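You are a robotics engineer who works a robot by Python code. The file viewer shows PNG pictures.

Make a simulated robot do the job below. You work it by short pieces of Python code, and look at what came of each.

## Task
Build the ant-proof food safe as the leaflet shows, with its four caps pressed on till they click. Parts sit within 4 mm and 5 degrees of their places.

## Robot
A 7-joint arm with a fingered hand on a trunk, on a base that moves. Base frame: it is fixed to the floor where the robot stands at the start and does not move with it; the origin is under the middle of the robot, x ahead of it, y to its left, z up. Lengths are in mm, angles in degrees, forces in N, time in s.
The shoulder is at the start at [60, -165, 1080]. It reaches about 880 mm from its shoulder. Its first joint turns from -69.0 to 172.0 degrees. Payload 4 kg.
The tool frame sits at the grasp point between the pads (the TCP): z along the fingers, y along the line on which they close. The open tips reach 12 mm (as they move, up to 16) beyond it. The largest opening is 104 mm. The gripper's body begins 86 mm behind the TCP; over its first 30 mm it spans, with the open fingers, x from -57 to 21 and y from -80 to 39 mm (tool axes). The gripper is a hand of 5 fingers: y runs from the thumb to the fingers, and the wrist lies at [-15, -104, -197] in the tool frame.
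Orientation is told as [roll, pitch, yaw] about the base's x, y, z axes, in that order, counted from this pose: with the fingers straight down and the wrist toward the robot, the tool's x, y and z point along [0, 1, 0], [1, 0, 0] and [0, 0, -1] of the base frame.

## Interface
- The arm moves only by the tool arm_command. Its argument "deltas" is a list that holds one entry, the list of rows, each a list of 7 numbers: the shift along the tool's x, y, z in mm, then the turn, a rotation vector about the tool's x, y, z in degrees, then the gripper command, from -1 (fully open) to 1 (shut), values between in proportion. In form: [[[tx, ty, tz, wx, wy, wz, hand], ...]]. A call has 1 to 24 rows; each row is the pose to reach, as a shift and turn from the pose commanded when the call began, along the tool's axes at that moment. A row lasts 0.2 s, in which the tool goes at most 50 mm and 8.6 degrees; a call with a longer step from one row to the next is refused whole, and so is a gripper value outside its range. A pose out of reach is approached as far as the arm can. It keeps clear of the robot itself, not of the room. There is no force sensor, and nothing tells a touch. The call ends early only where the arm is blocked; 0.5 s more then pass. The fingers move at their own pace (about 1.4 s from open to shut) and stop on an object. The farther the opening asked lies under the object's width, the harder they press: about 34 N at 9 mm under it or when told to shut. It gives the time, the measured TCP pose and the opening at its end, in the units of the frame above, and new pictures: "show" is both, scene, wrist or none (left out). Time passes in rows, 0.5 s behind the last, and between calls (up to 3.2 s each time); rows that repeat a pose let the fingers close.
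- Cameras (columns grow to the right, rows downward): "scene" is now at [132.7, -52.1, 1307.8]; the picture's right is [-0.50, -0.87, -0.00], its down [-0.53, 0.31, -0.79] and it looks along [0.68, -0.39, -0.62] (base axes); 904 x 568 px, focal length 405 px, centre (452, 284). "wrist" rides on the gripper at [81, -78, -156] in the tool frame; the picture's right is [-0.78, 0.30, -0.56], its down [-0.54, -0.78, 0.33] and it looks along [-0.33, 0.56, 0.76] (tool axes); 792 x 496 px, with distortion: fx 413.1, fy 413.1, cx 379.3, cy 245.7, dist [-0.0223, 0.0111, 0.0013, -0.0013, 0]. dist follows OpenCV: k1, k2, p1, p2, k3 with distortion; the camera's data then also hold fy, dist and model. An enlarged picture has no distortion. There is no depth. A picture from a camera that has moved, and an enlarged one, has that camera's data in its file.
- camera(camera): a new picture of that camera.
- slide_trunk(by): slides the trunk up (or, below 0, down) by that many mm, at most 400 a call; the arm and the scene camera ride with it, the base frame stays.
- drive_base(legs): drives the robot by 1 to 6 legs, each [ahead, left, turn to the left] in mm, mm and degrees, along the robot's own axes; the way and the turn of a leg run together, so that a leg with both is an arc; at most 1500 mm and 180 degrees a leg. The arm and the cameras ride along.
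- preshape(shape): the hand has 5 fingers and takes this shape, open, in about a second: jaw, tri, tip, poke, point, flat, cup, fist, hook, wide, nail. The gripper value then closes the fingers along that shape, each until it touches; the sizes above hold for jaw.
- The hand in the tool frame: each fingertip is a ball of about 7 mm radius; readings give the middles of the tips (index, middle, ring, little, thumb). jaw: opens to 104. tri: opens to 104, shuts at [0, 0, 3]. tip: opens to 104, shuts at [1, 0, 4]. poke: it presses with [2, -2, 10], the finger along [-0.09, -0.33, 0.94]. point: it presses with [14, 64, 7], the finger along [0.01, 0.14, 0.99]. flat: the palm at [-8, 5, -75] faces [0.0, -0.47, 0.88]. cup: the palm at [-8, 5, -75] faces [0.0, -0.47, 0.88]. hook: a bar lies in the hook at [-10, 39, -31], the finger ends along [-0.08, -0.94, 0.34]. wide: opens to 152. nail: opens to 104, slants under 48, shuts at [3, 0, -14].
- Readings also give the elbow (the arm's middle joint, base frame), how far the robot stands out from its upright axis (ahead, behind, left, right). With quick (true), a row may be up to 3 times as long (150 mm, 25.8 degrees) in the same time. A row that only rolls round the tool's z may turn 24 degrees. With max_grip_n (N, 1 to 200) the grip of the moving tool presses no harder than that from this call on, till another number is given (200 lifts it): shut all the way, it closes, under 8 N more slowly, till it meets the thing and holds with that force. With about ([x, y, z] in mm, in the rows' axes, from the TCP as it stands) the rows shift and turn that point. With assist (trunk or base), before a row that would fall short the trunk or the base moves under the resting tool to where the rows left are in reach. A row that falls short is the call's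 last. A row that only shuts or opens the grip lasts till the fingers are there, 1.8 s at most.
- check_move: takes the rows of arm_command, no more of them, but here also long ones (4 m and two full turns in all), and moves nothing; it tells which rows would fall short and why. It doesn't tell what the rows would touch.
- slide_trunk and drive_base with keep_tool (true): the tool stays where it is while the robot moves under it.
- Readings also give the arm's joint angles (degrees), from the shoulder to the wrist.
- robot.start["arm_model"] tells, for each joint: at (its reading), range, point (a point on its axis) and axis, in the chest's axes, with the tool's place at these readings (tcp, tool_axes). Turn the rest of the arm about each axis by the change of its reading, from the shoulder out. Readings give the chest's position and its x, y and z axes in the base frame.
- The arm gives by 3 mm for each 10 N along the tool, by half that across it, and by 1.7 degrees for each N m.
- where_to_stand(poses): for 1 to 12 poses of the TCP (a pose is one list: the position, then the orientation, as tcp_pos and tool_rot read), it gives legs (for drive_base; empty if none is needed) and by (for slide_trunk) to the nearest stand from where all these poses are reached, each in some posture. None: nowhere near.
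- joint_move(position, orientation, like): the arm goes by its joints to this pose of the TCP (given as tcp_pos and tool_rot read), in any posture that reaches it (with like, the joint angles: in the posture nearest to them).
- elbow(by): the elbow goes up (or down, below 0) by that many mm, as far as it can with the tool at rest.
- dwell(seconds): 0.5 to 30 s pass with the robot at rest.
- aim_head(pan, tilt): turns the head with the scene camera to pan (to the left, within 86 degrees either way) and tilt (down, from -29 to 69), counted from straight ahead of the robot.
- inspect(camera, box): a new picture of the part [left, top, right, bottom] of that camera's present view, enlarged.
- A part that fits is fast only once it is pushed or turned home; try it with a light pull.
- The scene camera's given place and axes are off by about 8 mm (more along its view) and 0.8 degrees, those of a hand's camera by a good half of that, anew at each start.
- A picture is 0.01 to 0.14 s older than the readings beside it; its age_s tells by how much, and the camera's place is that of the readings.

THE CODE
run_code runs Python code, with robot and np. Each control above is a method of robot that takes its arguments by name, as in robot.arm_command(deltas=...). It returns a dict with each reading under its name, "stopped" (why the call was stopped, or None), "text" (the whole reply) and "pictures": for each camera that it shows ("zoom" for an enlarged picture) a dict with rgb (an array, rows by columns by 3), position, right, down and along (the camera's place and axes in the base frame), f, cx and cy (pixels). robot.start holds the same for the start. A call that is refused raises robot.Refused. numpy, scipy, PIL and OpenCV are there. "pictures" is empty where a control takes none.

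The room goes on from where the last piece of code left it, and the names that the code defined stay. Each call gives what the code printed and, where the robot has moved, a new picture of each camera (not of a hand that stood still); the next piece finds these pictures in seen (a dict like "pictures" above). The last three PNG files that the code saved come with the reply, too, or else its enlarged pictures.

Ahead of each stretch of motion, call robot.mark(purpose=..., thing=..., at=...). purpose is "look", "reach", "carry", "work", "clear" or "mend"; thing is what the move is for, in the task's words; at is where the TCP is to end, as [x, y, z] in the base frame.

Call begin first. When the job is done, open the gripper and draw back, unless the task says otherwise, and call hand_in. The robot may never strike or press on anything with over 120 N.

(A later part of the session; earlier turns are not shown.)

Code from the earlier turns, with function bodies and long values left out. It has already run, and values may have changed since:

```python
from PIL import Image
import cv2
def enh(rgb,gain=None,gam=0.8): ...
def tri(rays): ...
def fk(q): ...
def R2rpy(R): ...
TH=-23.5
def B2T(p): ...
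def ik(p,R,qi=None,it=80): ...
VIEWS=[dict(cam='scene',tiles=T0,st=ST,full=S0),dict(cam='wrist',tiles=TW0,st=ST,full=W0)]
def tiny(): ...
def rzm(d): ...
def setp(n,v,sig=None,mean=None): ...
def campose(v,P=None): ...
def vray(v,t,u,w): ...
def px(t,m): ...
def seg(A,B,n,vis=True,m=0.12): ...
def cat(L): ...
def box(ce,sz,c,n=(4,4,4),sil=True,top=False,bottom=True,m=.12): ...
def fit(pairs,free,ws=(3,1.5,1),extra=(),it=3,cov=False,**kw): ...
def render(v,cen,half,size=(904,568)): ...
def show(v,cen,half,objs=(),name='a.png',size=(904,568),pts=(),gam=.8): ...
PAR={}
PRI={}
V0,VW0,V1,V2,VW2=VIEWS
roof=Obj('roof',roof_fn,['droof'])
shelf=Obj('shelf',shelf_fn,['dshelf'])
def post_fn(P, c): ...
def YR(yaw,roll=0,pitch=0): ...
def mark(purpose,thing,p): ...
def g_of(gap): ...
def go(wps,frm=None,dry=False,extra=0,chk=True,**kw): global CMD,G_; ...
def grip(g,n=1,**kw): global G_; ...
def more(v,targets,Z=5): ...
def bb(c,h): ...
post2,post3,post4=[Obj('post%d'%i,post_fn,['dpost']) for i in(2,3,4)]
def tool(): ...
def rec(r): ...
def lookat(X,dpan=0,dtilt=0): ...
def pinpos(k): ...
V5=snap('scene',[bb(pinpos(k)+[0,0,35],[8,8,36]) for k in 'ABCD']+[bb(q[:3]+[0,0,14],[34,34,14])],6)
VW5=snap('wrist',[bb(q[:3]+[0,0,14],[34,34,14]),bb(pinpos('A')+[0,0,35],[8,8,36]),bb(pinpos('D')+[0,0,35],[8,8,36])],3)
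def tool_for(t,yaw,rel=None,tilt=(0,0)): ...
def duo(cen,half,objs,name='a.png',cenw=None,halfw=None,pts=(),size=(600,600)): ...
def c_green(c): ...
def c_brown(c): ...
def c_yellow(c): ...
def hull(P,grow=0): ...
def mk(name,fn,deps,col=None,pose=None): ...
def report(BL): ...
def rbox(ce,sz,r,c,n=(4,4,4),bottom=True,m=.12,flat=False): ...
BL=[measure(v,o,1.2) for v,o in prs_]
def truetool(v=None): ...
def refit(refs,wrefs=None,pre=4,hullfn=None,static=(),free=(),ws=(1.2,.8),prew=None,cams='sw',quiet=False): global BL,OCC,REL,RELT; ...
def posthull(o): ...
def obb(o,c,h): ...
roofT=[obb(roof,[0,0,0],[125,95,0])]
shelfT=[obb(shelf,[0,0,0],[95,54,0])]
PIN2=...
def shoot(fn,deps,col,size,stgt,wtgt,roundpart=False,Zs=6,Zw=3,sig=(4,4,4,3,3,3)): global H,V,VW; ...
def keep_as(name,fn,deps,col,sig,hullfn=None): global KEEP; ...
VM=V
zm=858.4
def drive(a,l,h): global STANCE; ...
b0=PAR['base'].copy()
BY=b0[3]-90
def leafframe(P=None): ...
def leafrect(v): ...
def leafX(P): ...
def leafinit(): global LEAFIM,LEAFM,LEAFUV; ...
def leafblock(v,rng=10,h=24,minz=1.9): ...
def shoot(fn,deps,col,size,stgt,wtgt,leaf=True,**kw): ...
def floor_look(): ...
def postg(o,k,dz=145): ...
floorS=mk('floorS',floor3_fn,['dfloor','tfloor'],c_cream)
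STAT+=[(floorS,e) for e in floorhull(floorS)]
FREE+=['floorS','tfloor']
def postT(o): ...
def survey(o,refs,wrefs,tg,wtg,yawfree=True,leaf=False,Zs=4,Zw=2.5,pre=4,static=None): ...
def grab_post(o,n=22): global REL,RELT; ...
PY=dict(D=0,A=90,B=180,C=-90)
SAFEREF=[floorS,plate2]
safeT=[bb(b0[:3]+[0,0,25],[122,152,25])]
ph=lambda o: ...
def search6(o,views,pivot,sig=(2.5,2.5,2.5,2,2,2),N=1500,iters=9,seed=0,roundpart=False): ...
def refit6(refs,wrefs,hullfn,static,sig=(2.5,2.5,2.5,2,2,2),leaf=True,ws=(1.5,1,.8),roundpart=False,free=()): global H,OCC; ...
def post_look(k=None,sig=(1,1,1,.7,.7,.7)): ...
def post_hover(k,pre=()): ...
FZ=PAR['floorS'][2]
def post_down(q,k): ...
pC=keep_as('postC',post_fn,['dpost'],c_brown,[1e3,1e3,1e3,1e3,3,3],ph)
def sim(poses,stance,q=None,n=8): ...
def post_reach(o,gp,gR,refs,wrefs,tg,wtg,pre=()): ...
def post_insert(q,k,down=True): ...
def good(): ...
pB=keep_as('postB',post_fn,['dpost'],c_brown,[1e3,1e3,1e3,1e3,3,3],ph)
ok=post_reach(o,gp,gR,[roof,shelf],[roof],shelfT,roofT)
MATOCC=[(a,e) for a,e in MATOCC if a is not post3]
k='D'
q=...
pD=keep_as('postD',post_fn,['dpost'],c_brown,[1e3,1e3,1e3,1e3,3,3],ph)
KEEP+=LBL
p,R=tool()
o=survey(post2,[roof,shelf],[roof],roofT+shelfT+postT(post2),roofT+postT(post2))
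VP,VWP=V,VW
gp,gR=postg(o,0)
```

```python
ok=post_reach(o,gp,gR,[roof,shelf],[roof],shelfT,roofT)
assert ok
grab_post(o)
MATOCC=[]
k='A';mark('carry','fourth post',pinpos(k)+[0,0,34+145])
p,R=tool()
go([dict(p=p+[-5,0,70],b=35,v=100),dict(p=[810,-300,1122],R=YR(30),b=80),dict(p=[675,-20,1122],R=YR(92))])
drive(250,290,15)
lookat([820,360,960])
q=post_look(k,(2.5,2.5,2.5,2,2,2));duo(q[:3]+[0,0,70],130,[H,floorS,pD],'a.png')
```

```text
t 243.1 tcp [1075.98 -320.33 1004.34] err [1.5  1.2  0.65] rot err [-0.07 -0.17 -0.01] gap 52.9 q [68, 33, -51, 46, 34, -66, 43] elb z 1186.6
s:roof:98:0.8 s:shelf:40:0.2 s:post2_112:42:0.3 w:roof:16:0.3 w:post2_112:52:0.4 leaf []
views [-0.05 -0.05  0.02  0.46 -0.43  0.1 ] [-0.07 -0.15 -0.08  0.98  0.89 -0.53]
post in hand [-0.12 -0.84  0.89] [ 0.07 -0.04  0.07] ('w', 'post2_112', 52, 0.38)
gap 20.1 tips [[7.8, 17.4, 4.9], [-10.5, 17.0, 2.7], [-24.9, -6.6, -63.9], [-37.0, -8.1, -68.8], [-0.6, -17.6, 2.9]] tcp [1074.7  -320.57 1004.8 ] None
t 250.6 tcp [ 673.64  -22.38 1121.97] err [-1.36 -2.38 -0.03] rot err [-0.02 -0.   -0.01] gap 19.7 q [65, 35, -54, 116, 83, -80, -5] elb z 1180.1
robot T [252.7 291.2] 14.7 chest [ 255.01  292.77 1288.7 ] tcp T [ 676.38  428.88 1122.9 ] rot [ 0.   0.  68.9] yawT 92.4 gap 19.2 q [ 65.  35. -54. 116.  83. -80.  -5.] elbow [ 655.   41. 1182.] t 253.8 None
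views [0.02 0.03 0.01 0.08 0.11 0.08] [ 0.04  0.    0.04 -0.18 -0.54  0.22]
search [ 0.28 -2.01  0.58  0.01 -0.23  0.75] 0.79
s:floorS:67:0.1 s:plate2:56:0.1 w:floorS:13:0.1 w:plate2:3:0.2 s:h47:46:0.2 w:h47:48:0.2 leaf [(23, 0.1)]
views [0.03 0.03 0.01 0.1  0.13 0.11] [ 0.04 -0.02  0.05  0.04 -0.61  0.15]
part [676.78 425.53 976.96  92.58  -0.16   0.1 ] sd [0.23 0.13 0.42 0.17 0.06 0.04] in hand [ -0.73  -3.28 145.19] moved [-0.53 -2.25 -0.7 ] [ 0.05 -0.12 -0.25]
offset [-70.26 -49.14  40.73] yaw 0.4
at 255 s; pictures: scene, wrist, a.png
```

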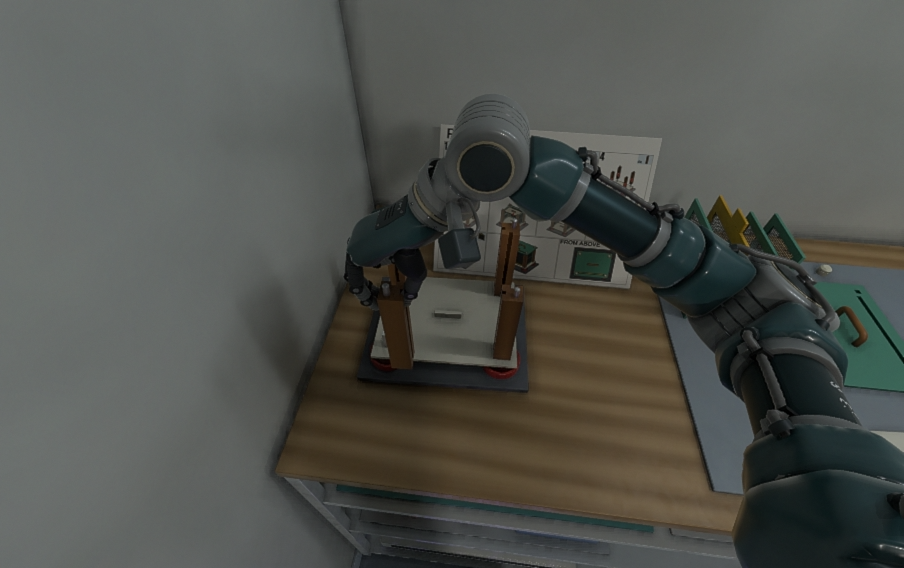

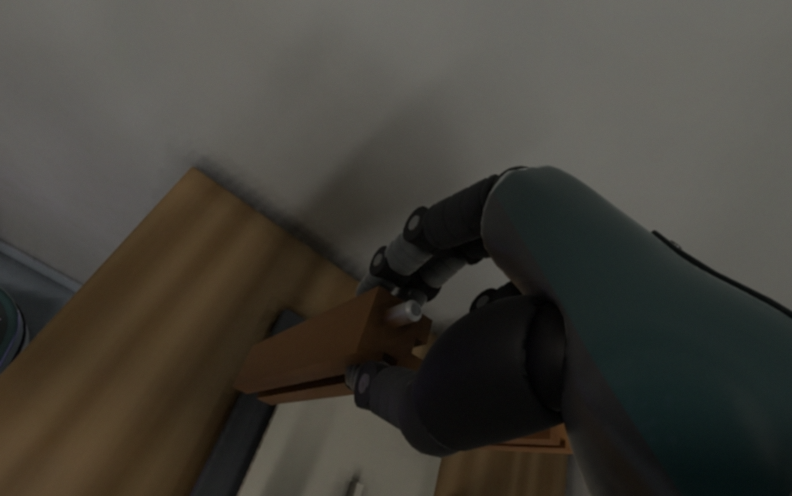

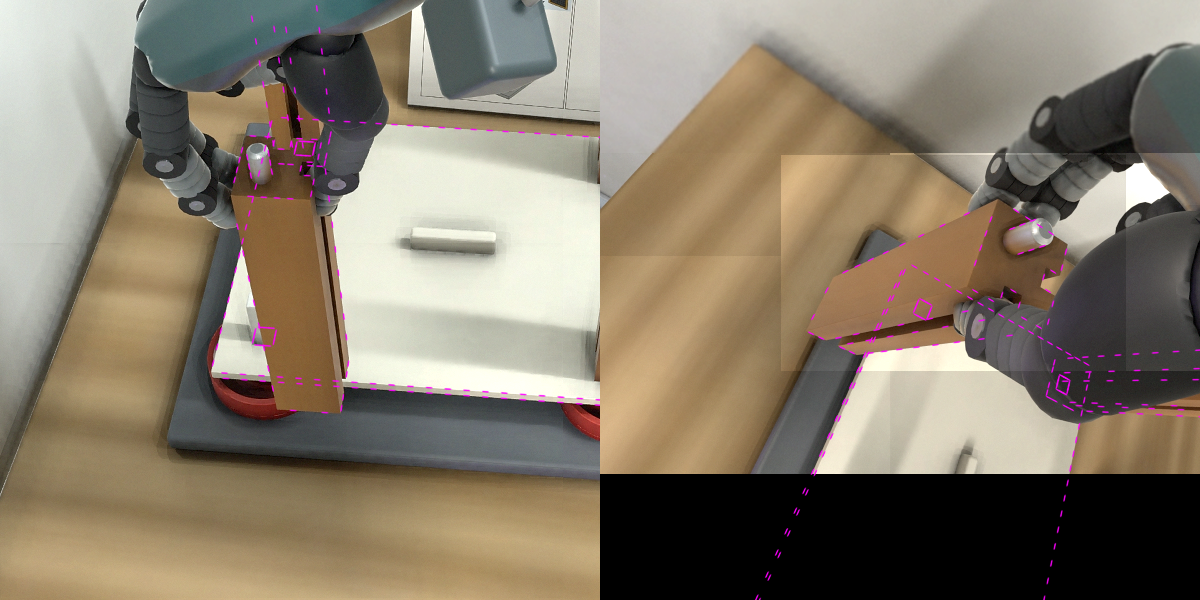

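```python
q=post_hover(k);duo(q[:3]+[0,0,30],90,[H,PIN2[k]],'a.png')
if good() and np.linalg.norm(q[:2]-pinpos(k)[:2])<4:
    q=post_insert(q,k);duo(q[:3]+[0,0,70],110,[H,floorS],'b.png')
```

```text
t 257.0 tcp [ 747.61  477.09 1091.14] err [ 0.6   0.11 -0.22] rot err [-0.1  -0.15  0.13] gap 18.5 q [66, 26, -57, 97, 80, -78, -16] elb z 1170.8
views [ 0.01  0.01 -0.    0.1   0.04  0.15] [ 0.06 -0.06  0.13  0.03  0.31  0.05]
search [ 0.26  0.44 -0.85 -0.35 -0.84  0.48] 0.79
s:floorS:74:0.2 s:plate2:49:0.2 w:floorS:28:1.9 w:plate2:10:0.2 s:h48:56:0.2 w:h48:48:0.2 leaf [(38, 0.2)]
views [ 0.02  0.01 -0.    0.17  0.06  0.15] [-0.   -0.07  0.08  0.01 -0.04  0.63]
part [750.28 473.2  945.04  92.52  -0.83   0.49] sd [0.17 0.1  0.32 0.17 0.07 0.04] in hand [ -2.7   -4.19 145.47] moved [-1.97 -0.92  0.28] [ 0.33 -0.74 -0.24]
offset [ 3.24 -1.48  8.8 ] yaw 0.33
t 258.5 tcp [ 746.07  477.39 1075.19] err [-0.5  -0.03 -3.2 ] rot err [-0.07 -0.19 -0.39] gap 18.5 q [64, 27, -57, 97, 79, -76, -16] elb z 1163.3
views [ 0.02  0.02 -0.    0.18  0.09  0.11] [ 0.1   0.02  0.06  1.16 -1.42 -0.29]
search [ 0.11  0.14 -0.15 -0.33 -0.49 -0.75] 0.77
s:floorS:72:0.2 s:plate2:47:0.2 w:floorS:19:1.5 s:h49:55:0.3 w:h49:19:0.3 leaf [(38, 0.1)]
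views [ 0.02  0.02 -0.    0.16  0.11  0.13] [ 0.11 -0.1  -0.03  1.08 -0.05 -1.48]
part [748.09 475.04 930.97  90.34  -0.6    0.38] sd [0.21 0.12 0.36 0.21 0.07 0.05] in hand [ -3.81  -3.2  145.8 ] moved [-1.11  0.99  0.32] [ 0.32 -0.41  1.62]
offset [ 1.05  0.36 -5.27] yaw -1.85
t 260.5 tcp [ 746.29  476.08 1047.75] err [-0.2   0.01  2.93] rot err [0.1  0.32 0.26] gap 18.1 q [62, 27, -58, 96, 80, -74, -21] elb z 1146.9
views [ 0.01  0.02 -0.    0.09  0.02  0.04] [ 0.06 -0.04  0.06  0.91 -0.58  0.07]
search [ 0.26 -1.92  0.06  0.45 -0.76  1.44] 0.75
s:floorS:70:0.2 s:plate2:47:0.2 w:floorS:20:0.8 w:plate2:8:0.1 s:h50:46:0.3 w:h50:47:0.3 leaf [(44, 0.1)]
views [ 0.01  0.01 -0.    0.14  0.01  0.01] [-0.09  0.02  0.11  0.74 -1.52 -0.4 ]
part [747.72 474.89 903.62  94.1   -0.47  -0.47] sd [0.17 0.13 0.4  0.18 0.09 0.04] in hand [ -5.47  -4.35 145.16] moved [-1.67 -1.15 -0.63] [-0.36 -0.69 -1.94]
offset [  0.69   0.22 -32.61] yaw 1.92
above floor 2.7498642337722004
at 260 s; pictures: scene, wrist, a.png, b.png
```

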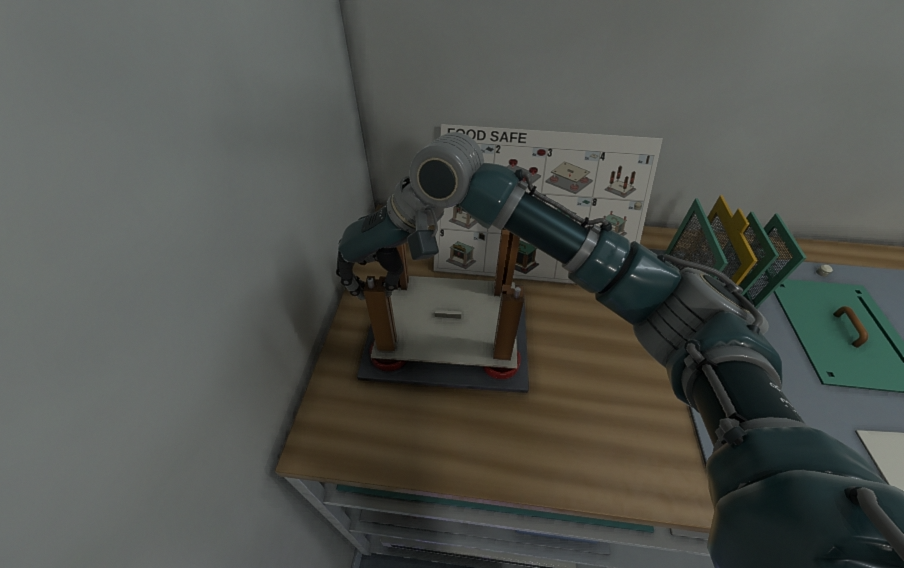

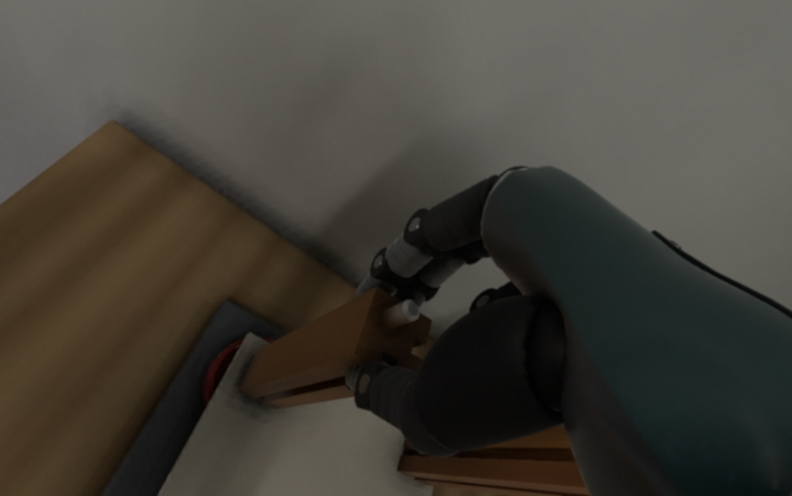

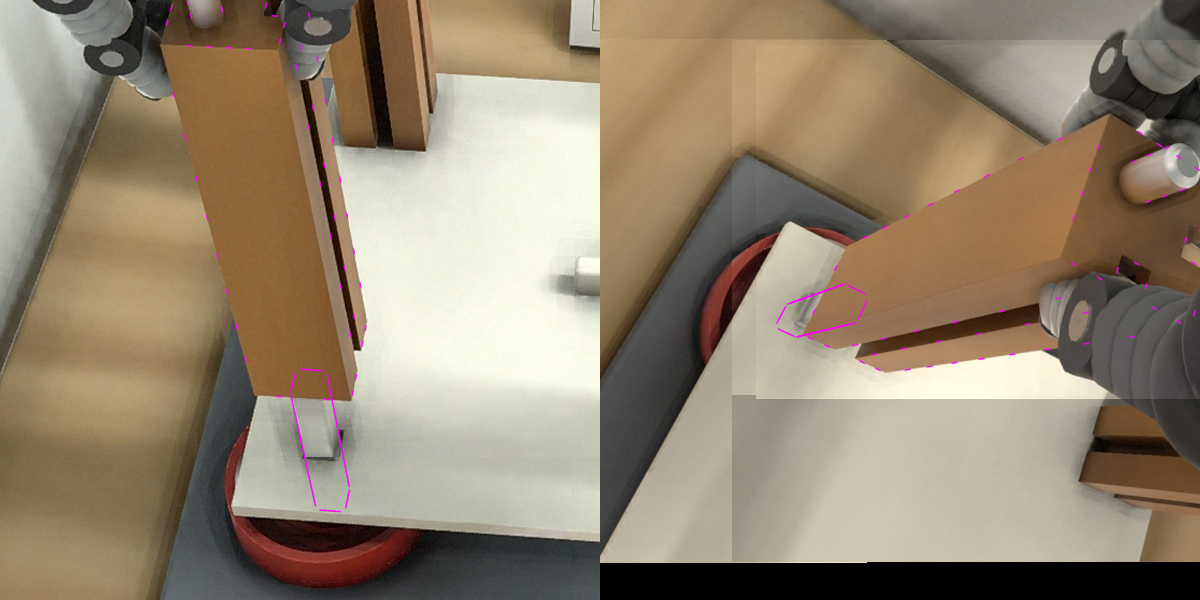

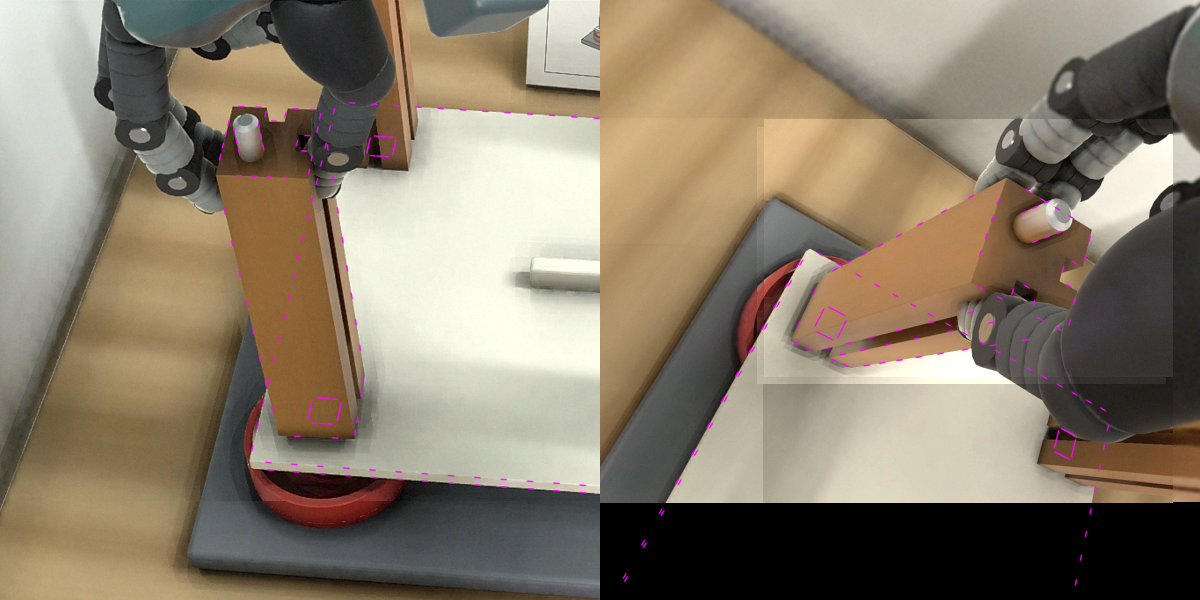

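```python
pp=pinpos(k)
go([dict(tool_for([pp[0],pp[1],FZ],BY+90),v=10)])
q=post_look(k);print('above floor',q[2]-FZ);duo(q[:3]+[0,0,70],110,[H,floorS],'a.png')
```

```text
t 261.9 tcp [ 746.69  478.15 1046.29] err [-0.09  1.01  1.31] rot err [ 0.18  0.09 -0.18] gap 18.1 q [61, 27, -58, 96, 79, -74, -18] elb z 1147.9
views [ 0.01  0.02 -0.01  0.   -0.04  0.23] [ 0.04 -0.09 -0.1  -0.14  0.25 -0.13]
search [ 0.53  0.72 -0.74 -0.17 -0.42  0.44] 0.77
s:floorS:70:0.2 s:plate2:47:0.2 w:floorS:15:0.6 w:plate2:9:0.2 s:h51:57:0.2 w:h51:48:0.4 leaf [(44, 0.1)]
views [ 0.01  0.02 -0.01  0.05 -0.07  0.19] [-0.   -0.14 -0.23 -0.16 -0.3  -0.19]
part [747.74 474.74 900.78  92.79  -0.34   0.1 ] sd [0.16 0.11 0.38 0.18 0.09 0.04] in hand [ -6.73  -4.59 145.35] moved [-1.26 -0.24  0.19] [ 0.18 -0.39 -0.42]
offset [  0.71   0.07 -35.46] yaw 0.6
above floor -0.09392409306167337
at 262 s; pictures: scene, wrist, a.png
```

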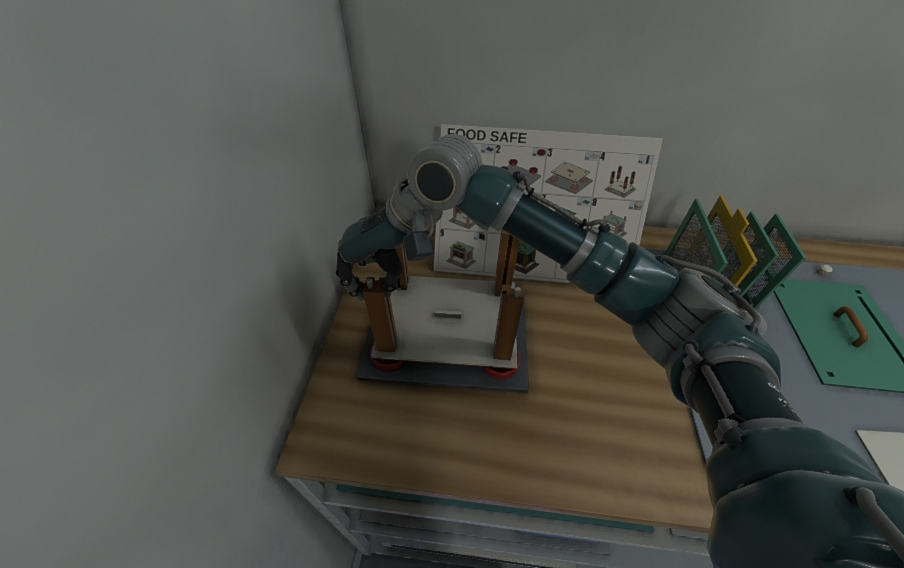

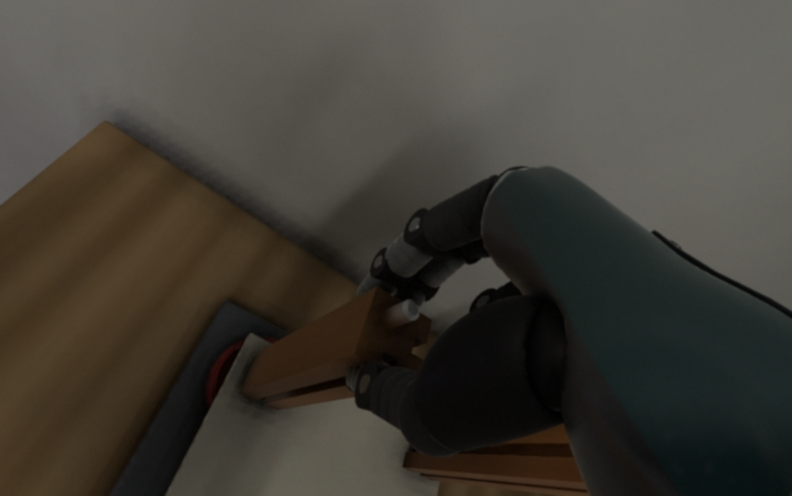

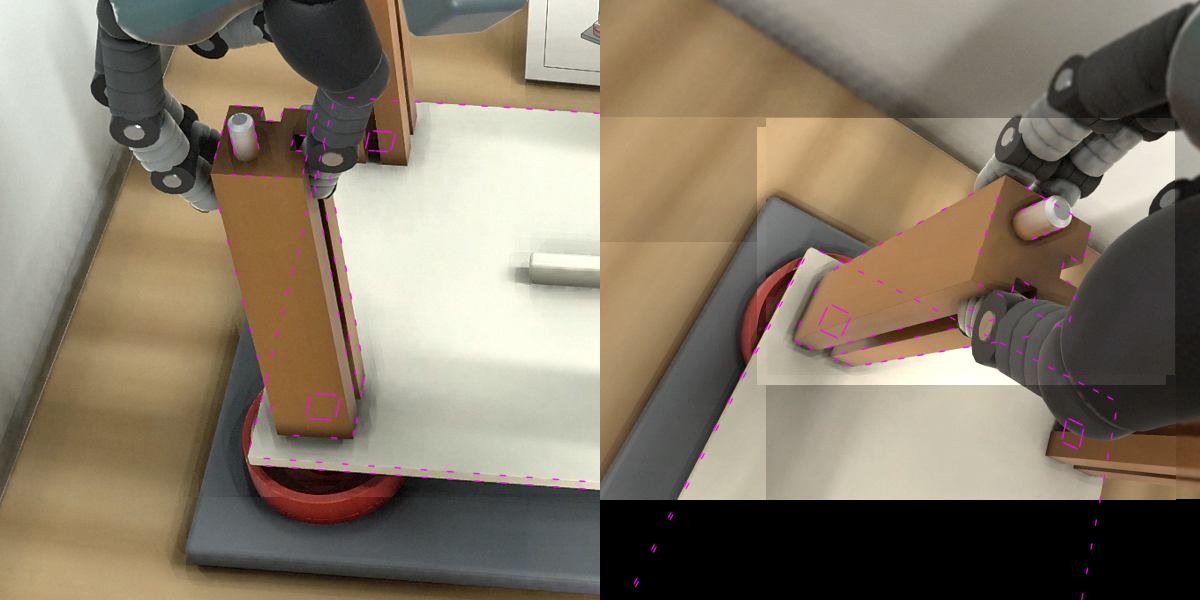

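```python
pA=keep_as('postA',post_fn,['dpost'],c_brown,[1e3,1e3,1e3,1e3,3,3],ph);KEEP+=LBL
VA,VWA=V,VW
tc=render(VM,[985,-150,950],170,(900,800));td=render(V2,[985,-150,950],170,(900,800))
cl=dict(back=[((153.5,429),(248.5,421.5)),((269,128.5),(209.5,141.5)),((298,750),(353,754))],
door=[((279,387),(374,370)),((373,95),(315,97)),((426,733),(474,727)),((301,209),(333,203))],
side1=[((472,339),(526,316)),((511,148),(471,140)),((558,657),(575,648)),((562,467),(580,453)),((581,327),(540,325))],
side2=[((609,323),(657,291)),((631,137),(589,121)),((676,642),(686,622)),((686,455),(697,430))])
for n,L in cl.items(): print(n,[tri([vray(VM,tc,*a),vray(V2,td,*b)])[0].round(1) for a,b in L])
show(VP,[990,-150,950],150,[],'a.png',(900,800));show(VW2,[990,-150,950],170,[],'b.png',(900,800));
```

```text
back [array([ 902.9,  -85.9, 1016.4]), array([1080.2,  -86.5, 1018.1]), array([903. , -85.1, 858.9])]
door [array([ 902.2, -127.3, 1027.8]), array([1080. , -128.1, 1029.1]), array([ 903. , -130.4,  858.6]), array([ 973.1, -126.6, 1047.5])]
side1 [array([ 933.1, -179.7, 1015.9]), array([1050.9, -180.3, 1017.3]), array([ 933.3, -175.2,  858.3]), array([ 951.7, -191.7,  938.9]), array([1034.7, -192.3,  940.7])]
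side2 [array([ 932.4, -224.9, 1016.8]), array([1050. , -225.4, 1017.7]), array([ 932. , -220.2,  859.7]), array([ 950.8, -236.6,  938.8])]
at 262 s; pictures: a.png, b.png
```

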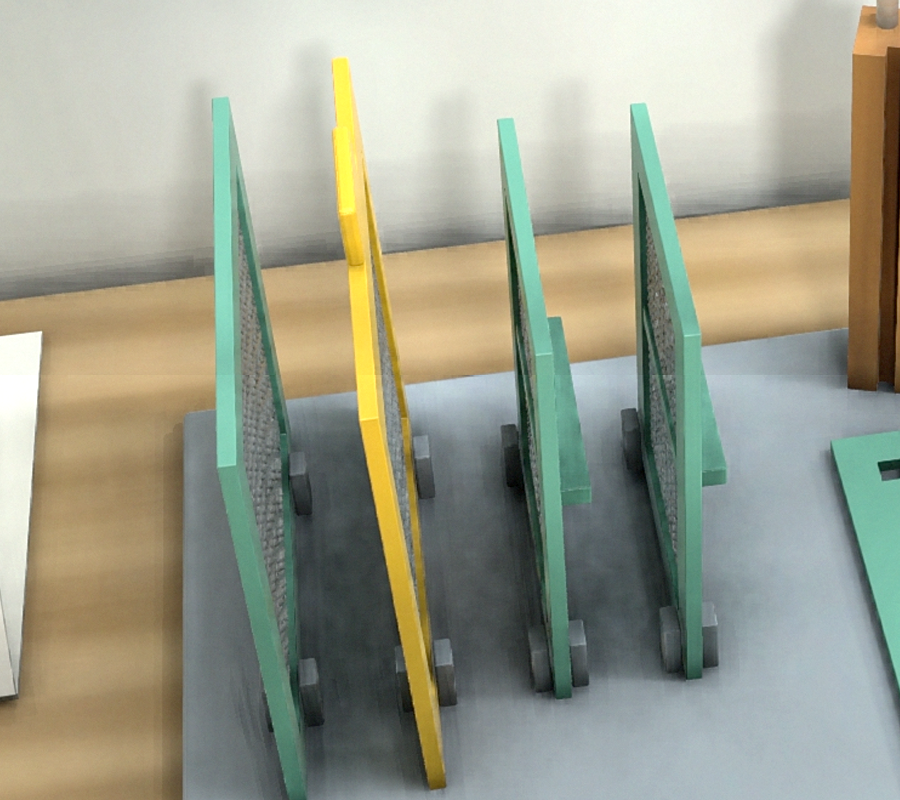

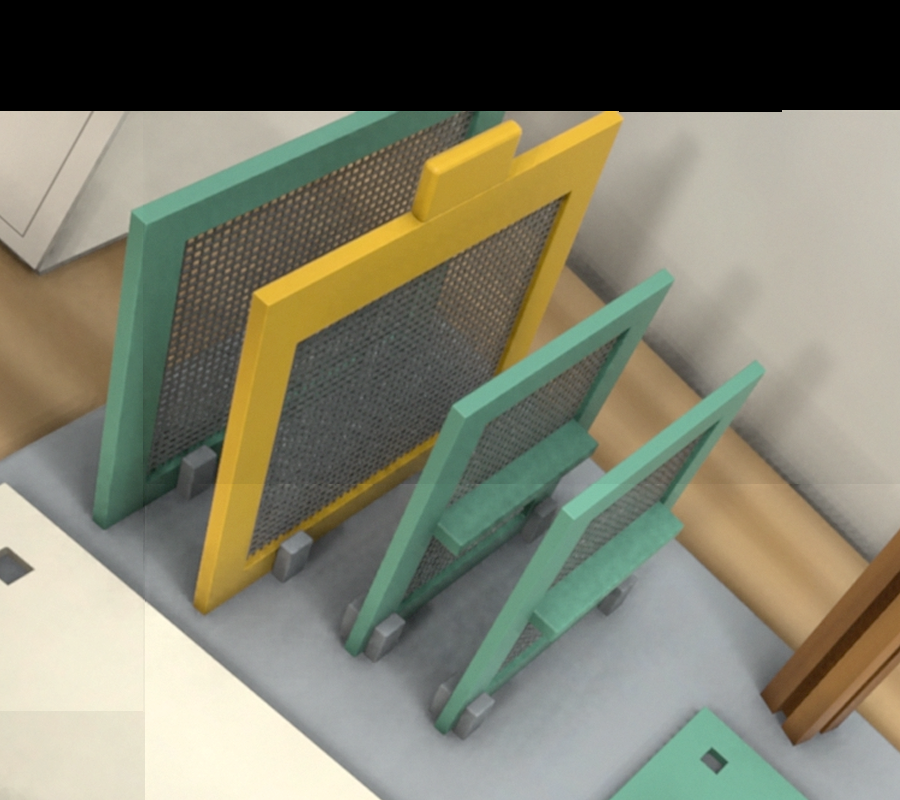

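```python
def frame_fn(d,ledge=False,tab=False):
    def f(P,c):
        L,T,Hh,fs,ft,fb=P[d][:6];s=1 if c[1]>0 else -1;Ls=[box((0,0,Hh/2),(L,T,Hh),c,(14,1,14),sil=False,m=.06)]
        y=s*T/2;side=abs(c[1])>.12*np.hypot(c[0],c[2]-Hh/2);w=L/2-fs
        Ls+=[seg((-w,y,Hh-ft),(w,y,Hh-ft),6,side and c[2]>Hh-ft)]+[seg((e*w,y,fb),(e*w,y,Hh-ft),8,side and e*c[0]>w,.08) for e in(-1,1)]
        if ledge:
            ll,lw,lz,lt=P[d][6:10];v=c[1]<-T/2-.03*np.hypot(c[0],c[2]-lz);yo=-T/2-lw
            Ls+=[seg((-ll/2,yo,lz),(ll/2,yo,lz),6,v),seg((-ll/2,yo,lz-lt),(ll/2,yo,lz-lt),6,c[1]<yo-20)]+[seg((e*ll/2,-T/2-2,lz),(e*ll/2,yo,lz),2,v,.25) for e in(-1,1)]
        if tab:
            tl,th=P[d][6:8];X,Tn,vis=rbox((0,0,Hh+th/2),(tl,T,th),1.2,c,(4,1,3),bottom=False,m=.25);Ls.append((X,Tn,vis))
            X,Tn,vis=Ls[0];vis=vis&~((abs(X[:,0])<tl/2+3)&(X[:,2]>Hh-1));Ls[0]=(X,Tn,vis)
        return cat(Ls)
    return f
setp('dback',[178,5,158.5,16,16,16],[2,1,2,3,3,1e-5]);setp('dside',[118,5,158.5,16,16,16,83,12,81,6],[2,1,2,3,3,1e-5,3,3,3,2]);setp('ddoor',[178,5,170,16,26,16,40,19],[2,1,2,3,5,1e-5,5,3])
back_fn=frame_fn('dback');side_fn=frame_fn('dside',ledge=True);door_fn=frame_fn('ddoor',tab=True)
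SG=[1e3,1e3,.3,3,3,.2]
setp('back',[991.5,-85.4,zm+.3,0,.3,0],SG);setp('door',[991.3,-130.6,zm+.3,0,-1,0],SG);setp('side1',[991.8,-175.4,zm+.3,0,1.6,0],SG);setp('side2',[991.2,-220.4,zm+.3,0,1.7,0],SG)
back=mk('back',back_fn,['dback'],c_green);door=mk('door',door_fn,['ddoor'],c_yellow);side1=mk('side1',side_fn,['dside'],c_green);side2=mk('side2',side_fn,['dside'],c_green)
PANELS=[back,door,side1,side2]
def panhull(o,grow=.5):
    R,t=o.RT();d=PAR[o.deps[0]];L,T,Hh=d[:3];out=[hull(bb([0,0,Hh/2],[L/2,T/2,Hh/2])@R.T+t,grow)]
    if o.deps[0]=='dside': out.append(hull(bb([0,-T/2-d[7]/2,d[8]-d[9]/2],[d[6]/2,d[7]/2,d[9]/2])@R.T+t,grow))
    return out
for ws in ((1.5,),(1,),(.7,)):
    OCC=[(o,e) for o in PANELS for e in panhull(o)]
    BP,out=fit([(v,o) for v in (VM,V2,VP,VW2,VWP,V5,V0) for o in PANELS],[o.name for o in PANELS]+['dback','dside','ddoor'],ws)
for k_ in [o.name for o in PANELS]+['dback','dside','ddoor']: print(k_,PAR[k_])
print(report(BP))
show(VM,[985,-150,950],170,PANELS,'a.png',(900,800));show(VW2,[990,-150,950],170,PANELS,'b.png',(900,800));
```

```text
back [991.86 -85.68 858.92  -0.04   0.12  -0.1 ]
door [ 991.86 -130.58  858.9     0.01   -1.08   -0.06]
side1 [ 991.96 -175.81  858.8    -0.05    1.46   -0.07]
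side2 [ 992.11 -220.79  858.74   -0.05    1.44   -0.08]
dback [178.79   5.36 158.76  17.36  15.49  16.  ]
dside [119.55   5.32 158.69  17.9   16.19  16.    85.83  12.16  82.63   1.77]
ddoor [179.09   5.51 169.68  17.38  26.69  16.    42.75  19.42]
[('s', 'back', 81, 0.28), ('s', 'door', 93, 0.31), ('s', 'side1', 111, 0.29), ('s', 'side2', 112, 0.36), ('s', 'back', 86, 0.45), ('s', 'door', 88, 0.51), ('s', 'side1', 84, 0.28), ('s', 'side2', 85, 0.33), ('s', 'back', 85, 0.59), ('s', 'door', 86, 0.64), ('s', 'side1', 84, 0.33), ('s', 'side2', 81, 0.35), ('w', 'back', 59, 0.28), ('w', 'door', 90, 0.28), ('w', 'side1', 112, 0.29), ('w', 'side2', 103, 0.28), ('w', 'side1', 34, 0.52), ('w', 'side2', 52, 0.67), ('s', 'back', 57, 0.31), ('s', 'door', 40, 0.6), ('s', 'side1', 23, 1.37), ('s', 'side2', 18, 2.16), ('s', 'back', 79, 0.8), ('s', 'door', 69, 0.67), ('s', 'side1', 78, 0.42), ('s', 'side2', 87, 0.51)]
at 262 s; pictures: a.png, b.png
```

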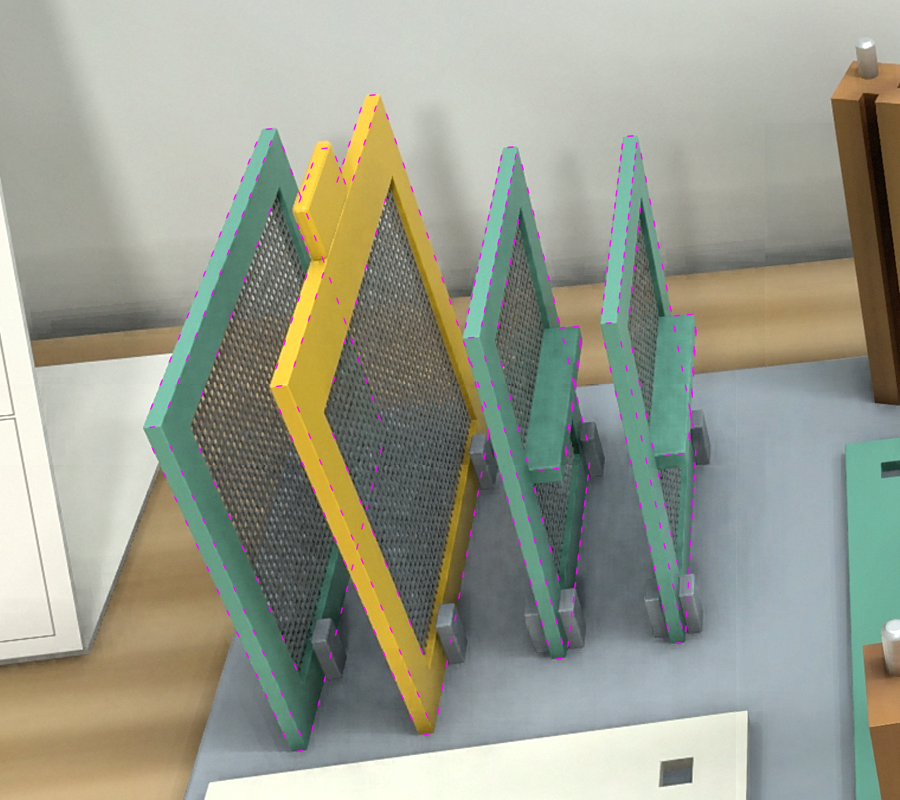

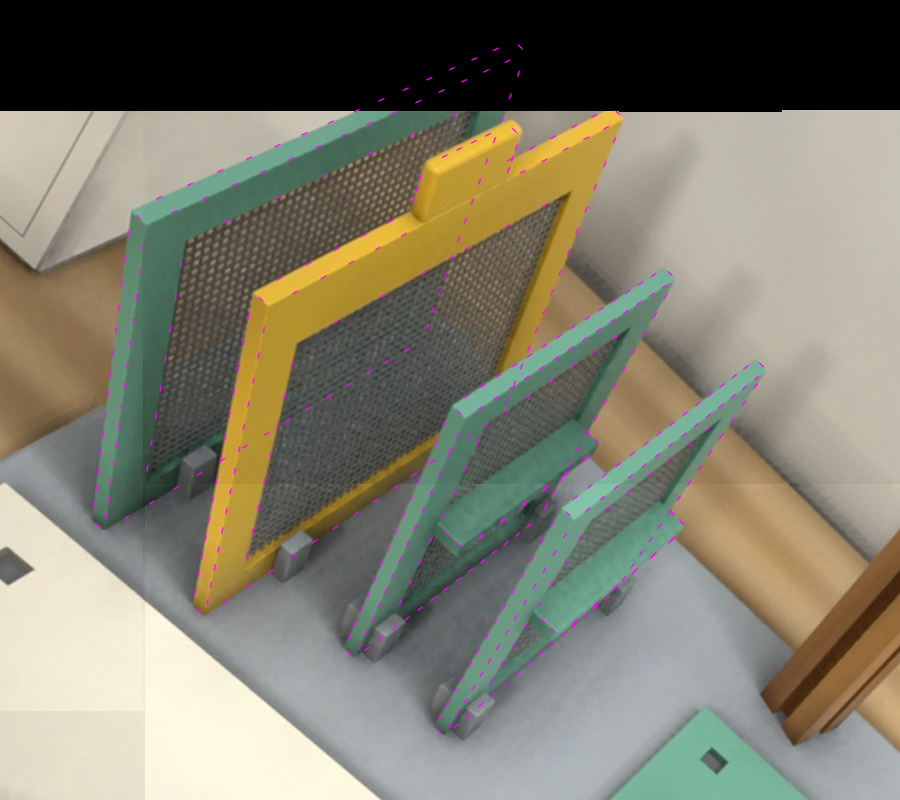

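```python
PAR['dside'][9]=6;PRI['dside']=(PAR['dside'].copy(),np.ones(10)*.3)
def planeview(v,o,ex,ey,xr,yr,ppm=5,grid=10):
    xs=np.arange(xr[0],xr[1],1/ppm);ys=np.arange(yr[0],yr[1],1/ppm);X=o+xs[None,:,None]*ex+ys[:,None,None]*ey
    R,p,k=campose(v);c=(X-p)@R;m=c[...,:2]/c[...,2:]*k;im=np.zeros(X.shape,np.uint8)
    for t in sorted(v['tiles'],key=lambda t:t['f']):
        u=px(t,m).astype(np.float32);Hh,Ww=t['rgb'].shape[:2];inn=(u[...,0]>1)&(u[...,0]<Ww-2)&(u[...,1]>1)&(u[...,1]<Hh-2)
        im[inn]=cv2.remap(t['rgb'],u[...,0],u[...,1],cv2.INTER_CUBIC)[inn]
    im=enh(im,gam=.6).copy()
    if grid:
        for x in range(int(np.ceil(xr[0]/grid))*grid,int(xr[1]),grid):
            u=int((x-xr[0])*ppm);im[::3,u]=(0,255,255) if x else (255,0,0);cv2.putText(im,str(x),(u-8,10),0,.35,(255,255,0))
        for y in range(int(np.ceil(yr[0]/grid))*grid,int(yr[1]),grid):
            u=int((y-yr[0])*ppm);im[u,::3]=(0,255,255) if y else (255,0,0);cv2.putText(im,str(y),(0,u+4),0,.35,(255,255,0))
    return im
for i,v in enumerate(VIEWS):
    if v['cam']=='scene' and i>50 and abs(R2rpy(v['tR'])[2]-90)<8: print(i,v['tp'].round(0),v['st']['finger_gap'],end=' | ')
ims=[]
for i in [j for j,v in enumerate(VIEWS) if v['cam']=='scene' and ((abs(v['tp'][1]-277)<5 and abs(v['tp'][2]-1090)<4 and abs(v['tp'][0]-754)<5) or (abs(v['tp'][1]+154)<3 and abs(v['tp'][2]-877)<3))]:
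    v=VIEWS[i];pt,Rt=truetool(VIEWS[i+1]);ims.append(planeview(v,pt,Rt[:,1],Rt[:,2],(-70,60),(-75,20)));print('\n',i,v['st']['fingertips'])
Image.fromarray(np.hstack(ims[:2])).save('a.png')
```

```text
60 [ 764. -153.  909.] 28.6 | 62 [ 764. -155.  877.] 1.9 | 64 [ 757. -155.  902.] 2.0 | 74 [ 755. -133. 1097.] 50.8 | 76 [ 759. -329. 1097.] 50.8 | 78 [ 755. -323. 1003.] 50.8 | 92 [ 752.  223. 1120.] 22.5 | 94 [ 755.  276. 1091.] 22.5 | 96 [ 755.  278. 1078.] 22.5 | 98 [ 755.  276. 1045.] 22.1 | 104 [ 670.  397. 1121.] 17.1 | 106 [ 887.  485. 1089.] 17.3 | 108 [ 888.  482. 1076.] 17.3 | 110 [ 886.  484. 1044.] 17.2 | 116 [ 677.  428. 1122.] 19.2 | 118 [ 748.  477. 1091.] 18.5 | 120 [ 746.  477. 1075.] 18.5 | 122 [ 747.  476. 1048.] 18.1 | 124 [ 747.  478. 1046.] 18.1 | 
 62 [[8.0, 7.4, 3.7], [-10.6, 6.5, 3.3], [-24.9, -7.3, -63.0], [-36.7, -7.0, -67.8], [-0.1, -8.6, 2.4]]

 94 [[9.1, 16.7, 3.8], [-8.1, 16.4, 4.0], [-25.5, -5.2, -65.4], [-36.8, -5.5, -69.8], [0.4, -22.5, 3.7]]
at 262 s; pictures: a.png
```

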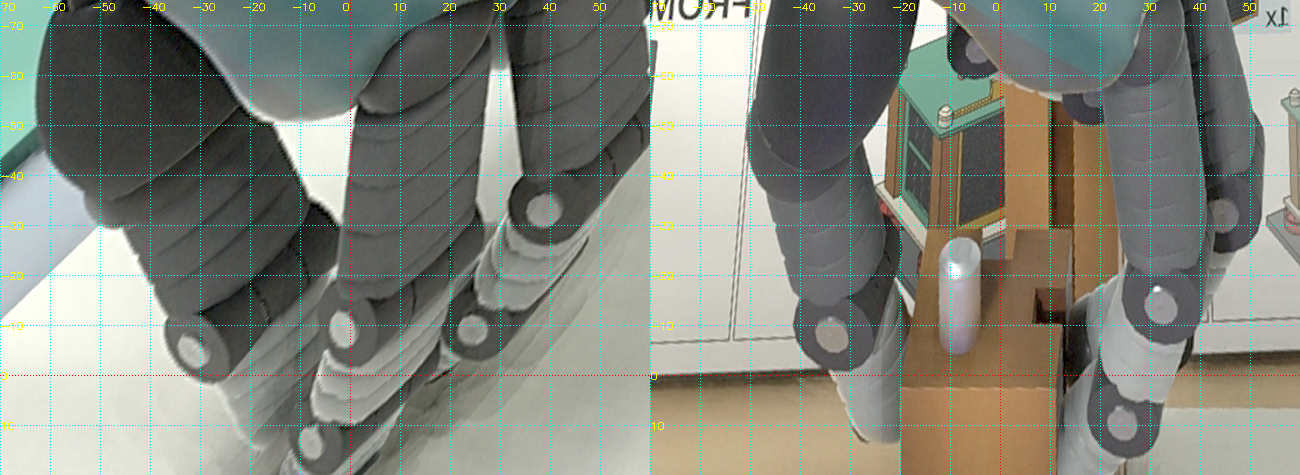

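```python
ims=[]
for v in (VW5,VIEWS[77],VIEWS[93]):
    x,y,h=v['st']['robot x, y, heading'];c=B2T([x,y,0]);Rr=rzm(h-TH)
    ims.append(planeview(v,c+[0,0,200],-Rr[:,1],-Rr[:,0],(-350,350),(-400,100),ppm=.6,grid=100))
Image.fromarray(np.hstack(ims)).save('a.png')
for h,l in ((15,-60),(25,-50),(35,-40)):
    print(h,l)
    for n,yaw,roll in (('back',90,0),('back',90,-12),('back',90,12),('side2',90,0),('side2',-90,0)):
        g=PAR[n][:3]+[0,0,154];Rc=rzm(h);c=np.array([255,l-4,1288]);qq,e,m=ik(Rc.T@(g-c),Rc.T@YR(yaw,roll),[65,35,-54,80,83 if yaw>0 else 30,-80,-45 if yaw>0 else 90]);print(n,yaw,roll,qq.round(),round(e,1),round(m))
```

```text
15 -60
back 90 0 [ 77.  20. -48.  19.  88. -84. -83.] 0.0 17
back 90 -12 [ 67.  33. -49.  49.  88. -73. -74.] 0.0 42
back 90 12 [ 91.   5. -49.   2.  86. -90. -99.] 110.1 0
side2 90 0 [  82.   25.  -44.    2.   83.  -90. -102.] 6.7 0
side2 -90 0 [  78.   26.  -74.   40.   42. -105.  114.] 0.0 10
25 -50
back 90 0 [ 68.  41. -48.  39.  95. -83. -75.] 0.0 32
back 90 -12 [ 59.  49. -44.  59.  92. -72. -72.] 0.0 43
back 90 12 [ 81.  27. -44.   3.  84. -95. -87.] 19.8 1
side2 90 0 [ 70.  48. -46.  25.  96. -91. -92.] 0.0 23
side2 -90 0 [  78.   45.  -82.   53.   52. -105.  120.] 0.0 10
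35 -40
back 90 0 [ 58.  58. -42.  49. 100. -82. -73.] 0.0 33
back 90 -12 [ 45.  64. -34.  65.  98. -70. -72.] 0.0 45
back 90 12 [ 73.  45. -46.  16.  94. -96. -82.] 0.0 14
side2 90 0 [ 58.  64. -40.  34. 102. -91. -90.] 0.0 24
side2 -90 0 [  75.   62.  -80.   62.   55. -105.  122.] 0.0 10
at 262 s; pictures: a.png
```

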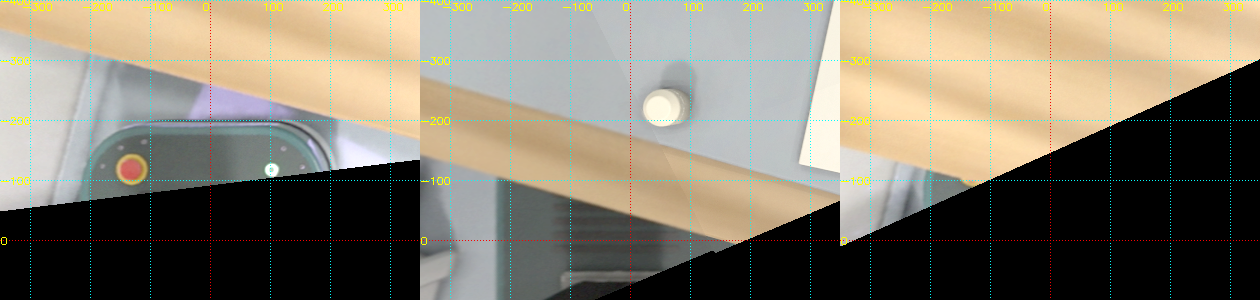

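```python
for cz in (1290,1340,1390):
    print(cz)
    for tg,yaw in (([891,380],2),([817,477],92),([824,277],92),([751,375],2)):
        Rc=rzm(15);c=np.array([255,286,cz]);o_=[]
        for z in (1245,1056):
            qq,e,m=ik(Rc.T@(np.array(tg+[z])-c),Rc.T@YR(yaw),[65,35,-54,90,60,-80,0]);o_.append((qq.round().astype(int).tolist(),round(m),(fk(qq)[2][3]@Rc.T+c).round().astype(int).tolist()))
        print(tg,o_)
    for n,yaw,l in (('back',90,-20),('side2',90,-150),('side1',-90,-20)):
        g=PAR[n][:3]+[0,0,154];Rc=rzm(25);c=np.array([257,l-4,cz]);qq,e,m=ik(Rc.T@(g-c),Rc.T@YR(yaw),[65,35,-54,80,83 if yaw>0 else 30,-80,-45 if yaw>0 else 90]);print(n,yaw,qq.round(),round(e,1),round(m))
tiny()
```

```text
1290
[891, 380] [([106, 31, -88, 87, 69, -87, 68], 28, [674, 69, 1377]), ([75, 32, -75, 93, 43, -84, 71], 31, [677, 62, 1219])]
[817, 477] [([92, 23, -65, 73, 100, -81, -25], 34, [693, 118, 1310]), ([69, 24, -63, 79, 86, -71, -30], 44, [676, 103, 1188])]
[824, 277] [([90, 50, -63, 85, 112, -87, -37], 28, [643, -34, 1300]), ([61, 51, -55, 91, 98, -75, -45], 40, [617, -47, 1193])]
[751, 375] [([120, 36, -97, 114, 80, -90, 90], 25, [643, 36, 1434]), ([85, 37, -92, 120, 48, -92, 97], 23, [676, 37, 1268])]
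back 90 [ 67.  44. -48.  39.  96. -84. -77.] 0.0 31
side2 90 [ 67.  44. -48.  39.  96. -84. -78.] 0.0 31
side1 -90 [  79.   43.  -83.   53.   53. -105.  122.] 0.0 10
1340
[891, 380] [([99, 32, -86, 90, 63, -86, 70], 29, [681, 63, 1390]), ([66, 30, -70, 91, 35, -83, 69], 32, [664, 67, 1224])]
[817, 477] [([86, 24, -65, 77, 97, -78, -25], 37, [693, 111, 1327]), ([64, 24, -62, 78, 83, -68, -33], 47, [665, 105, 1209])]
[824, 277] [([82, 51, -61, 89, 108, -84, -38], 31, [638, -41, 1320]), ([55, 50, -53, 90, 95, -72, -48], 43, [609, -44, 1218])]
[751, 375] [([113, 36, -97, 118, 73, -89, 94], 26, [657, 36, 1452]), ([71, 36, -85, 119, 37, -94, 93], 21, [664, 36, 1252])]
back 90 [ 63.  41. -44.  34.  93. -82. -83.] 0.0 32
side2 90 [ 63.  41. -44.  33.  93. -82. -83.] 0.0 31
side1 -90 [  70.   41.  -72.   49.   44. -103.  120.] 0.0 12
1390
[891, 380] [([91, 33, -83, 92, 56, -86, 72], 29, [684, 61, 1400]), ([58, 28, -66, 88, 28, -80, 67], 35, [647, 74, 1233])]
[817, 477] [([80, 25, -64, 79, 93, -76, -26], 39, [689, 106, 1344]), ([59, 22, -61, 74, 80, -65, -37], 45, [654, 110, 1233])]
[824, 277] [([74, 52, -58, 91, 104, -81, -40], 34, [631, -46, 1341]), ([49, 48, -52, 87, 92, -69, -52], 46, [601, -37, 1244])]
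[751, 375] [([105, 37, -97, 120, 65, -90, 97], 24, [669, 37, 1463]), ([56, 35, -77, 116, 25, -94, 86], 21, [636, 37, 1234])]
back 90 [ 62.  35. -40.  23.  90. -80. -91.] 0.0 21
side2 90 [ 62.  35. -40.  22.  90. -80. -92.] 0.0 20
side1 -90 [ 62.  36. -62.  43.  35. -99. 118.] 0.0 16
at 262 s; pictures: t.png
```

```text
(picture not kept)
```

```python
p,R=tool();mark('clear','fourth post',p+[0,0,60])
grip(g_of(52))
r=rec(robot.slide_trunk(by=60))
def pang(o,yaw,depth=4,dx=0):
    R,t=o.RT();Hh=PAR[o.deps[0]][2];return t+R@[dx,0,Hh-depth],YR(PAR[o.name][3]+yaw)
gp,gR=pang(back,90);mark('reach','back panel',gp)
p,R=tool()
go([dict(p=p+[0,-20,22],b=12),dict(p=[945,100,1125],R=YR(80),g=g_of(12))])
PS=dict(A=pA,B=pB,C=pC,D=pD)
def posts_survey(refs=(),wr=(),extra=(),free=(),lock=True):
    global PS,STAT
    new={}
    for k,o in PS.items():
        n='post%s%d'%(k,len(VIEWS));q=PAR[o.name].copy();q[2]=FZ+.2;setp(n,q,[1,1,.25,3,1,1]);new[k]=mk(n,post_fn,['dpost'],c_brown)
    STAT=[(a,e) for a,e in STAT if a not in PS.values()]+[(o,posthull(o)) for o in new.values()]
    shoot(None,None,None,None,safeT+[obb(o,[0,0,88],[15,15,88]) for o in new.values()]+list(extra),[],Zs=6)
    refit(SAFEREF+list(new.values())+list(refs),list(wr),static=STAT,free=[o.name for o in new.values()]+list(free),pre=2.5)
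    for k,o in new.items():
        R,t=o.RT();print(k,'foot',(t-pinpos(k))[:2],'top',(t+R@[0,0,160]-pinpos(k))[:2],'yaw',((PAR[o.name][3]-BY-PY[k]+180)%360-180).round(2),'z',t[2].round(2))
    PS=new
posts_survey();KEEP+=BL+LBL;FREE+=[o.name for o in PS.values()]
show(V,b0[:3]+[0,0,110],200,list(PS.values())+[floorS],'a.png',(900,800))
drive(250,-20,25)
lookat([950,-60,980])
```

```text
gap 53.1 tips [[8.5, 32.5, 3.8], [-7.7, 32.6, 3.8], [-25.3, -6.6, -56.4], [-35.4, -10.0, -61.7], [-0.3, -33.9, 3.3]] tcp [ 746.24  477.41 1044.39] None
t 268.0 tcp [ 944.01  102.07 1127.68] err [-0.99  2.07  2.68] rot err [-0.1   0.07  0.27] gap 13.3 q [66, 50, -43, 55, 95, -89, -67] elb z 1268.2
s:floorS:72:0.2 s:plate2:59:0.1 s:postA126:62:0.1 s:postB126:42:0.3 s:postC126:55:0.7 s:postD126:63:0.2 leaf [(84, 0.2), (47, 0.1)]
views [ 0.01  0.01  0.01  0.22 -0.09  0.29] [ 0.03  0.03  0.03  0.82  0.87 -0.04]
A foot [ 0.39 -0.05] top [ 0.35 -0.07] yaw 0.11 z 901.1
B foot [ 0.27 -0.01] top [ 0.26 -0.09] yaw -1.32 z 901.13
C foot [-0.06 -0.85] top [ 0.17 -0.16] yaw -2.21 z 901.05
D foot [ 0.5  -0.07] top [ 0.56 -0.09] yaw 0.12 z 901.11
robot T [253.3 -16.6] 25.7 chest [ 256.26  -21.83 1348.3 ] tcp T [ 968.24  -81.58 1127.1 ] rot [ 0.1  0.  67.2] yawT 90.7 gap 11.0 q [ 66.  50. -43.  55.  95. -89. -67.] elbow [ 678. -278. 1267.] t 271.1 None
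at 272 s; pictures: scene, wrist, a.png
```

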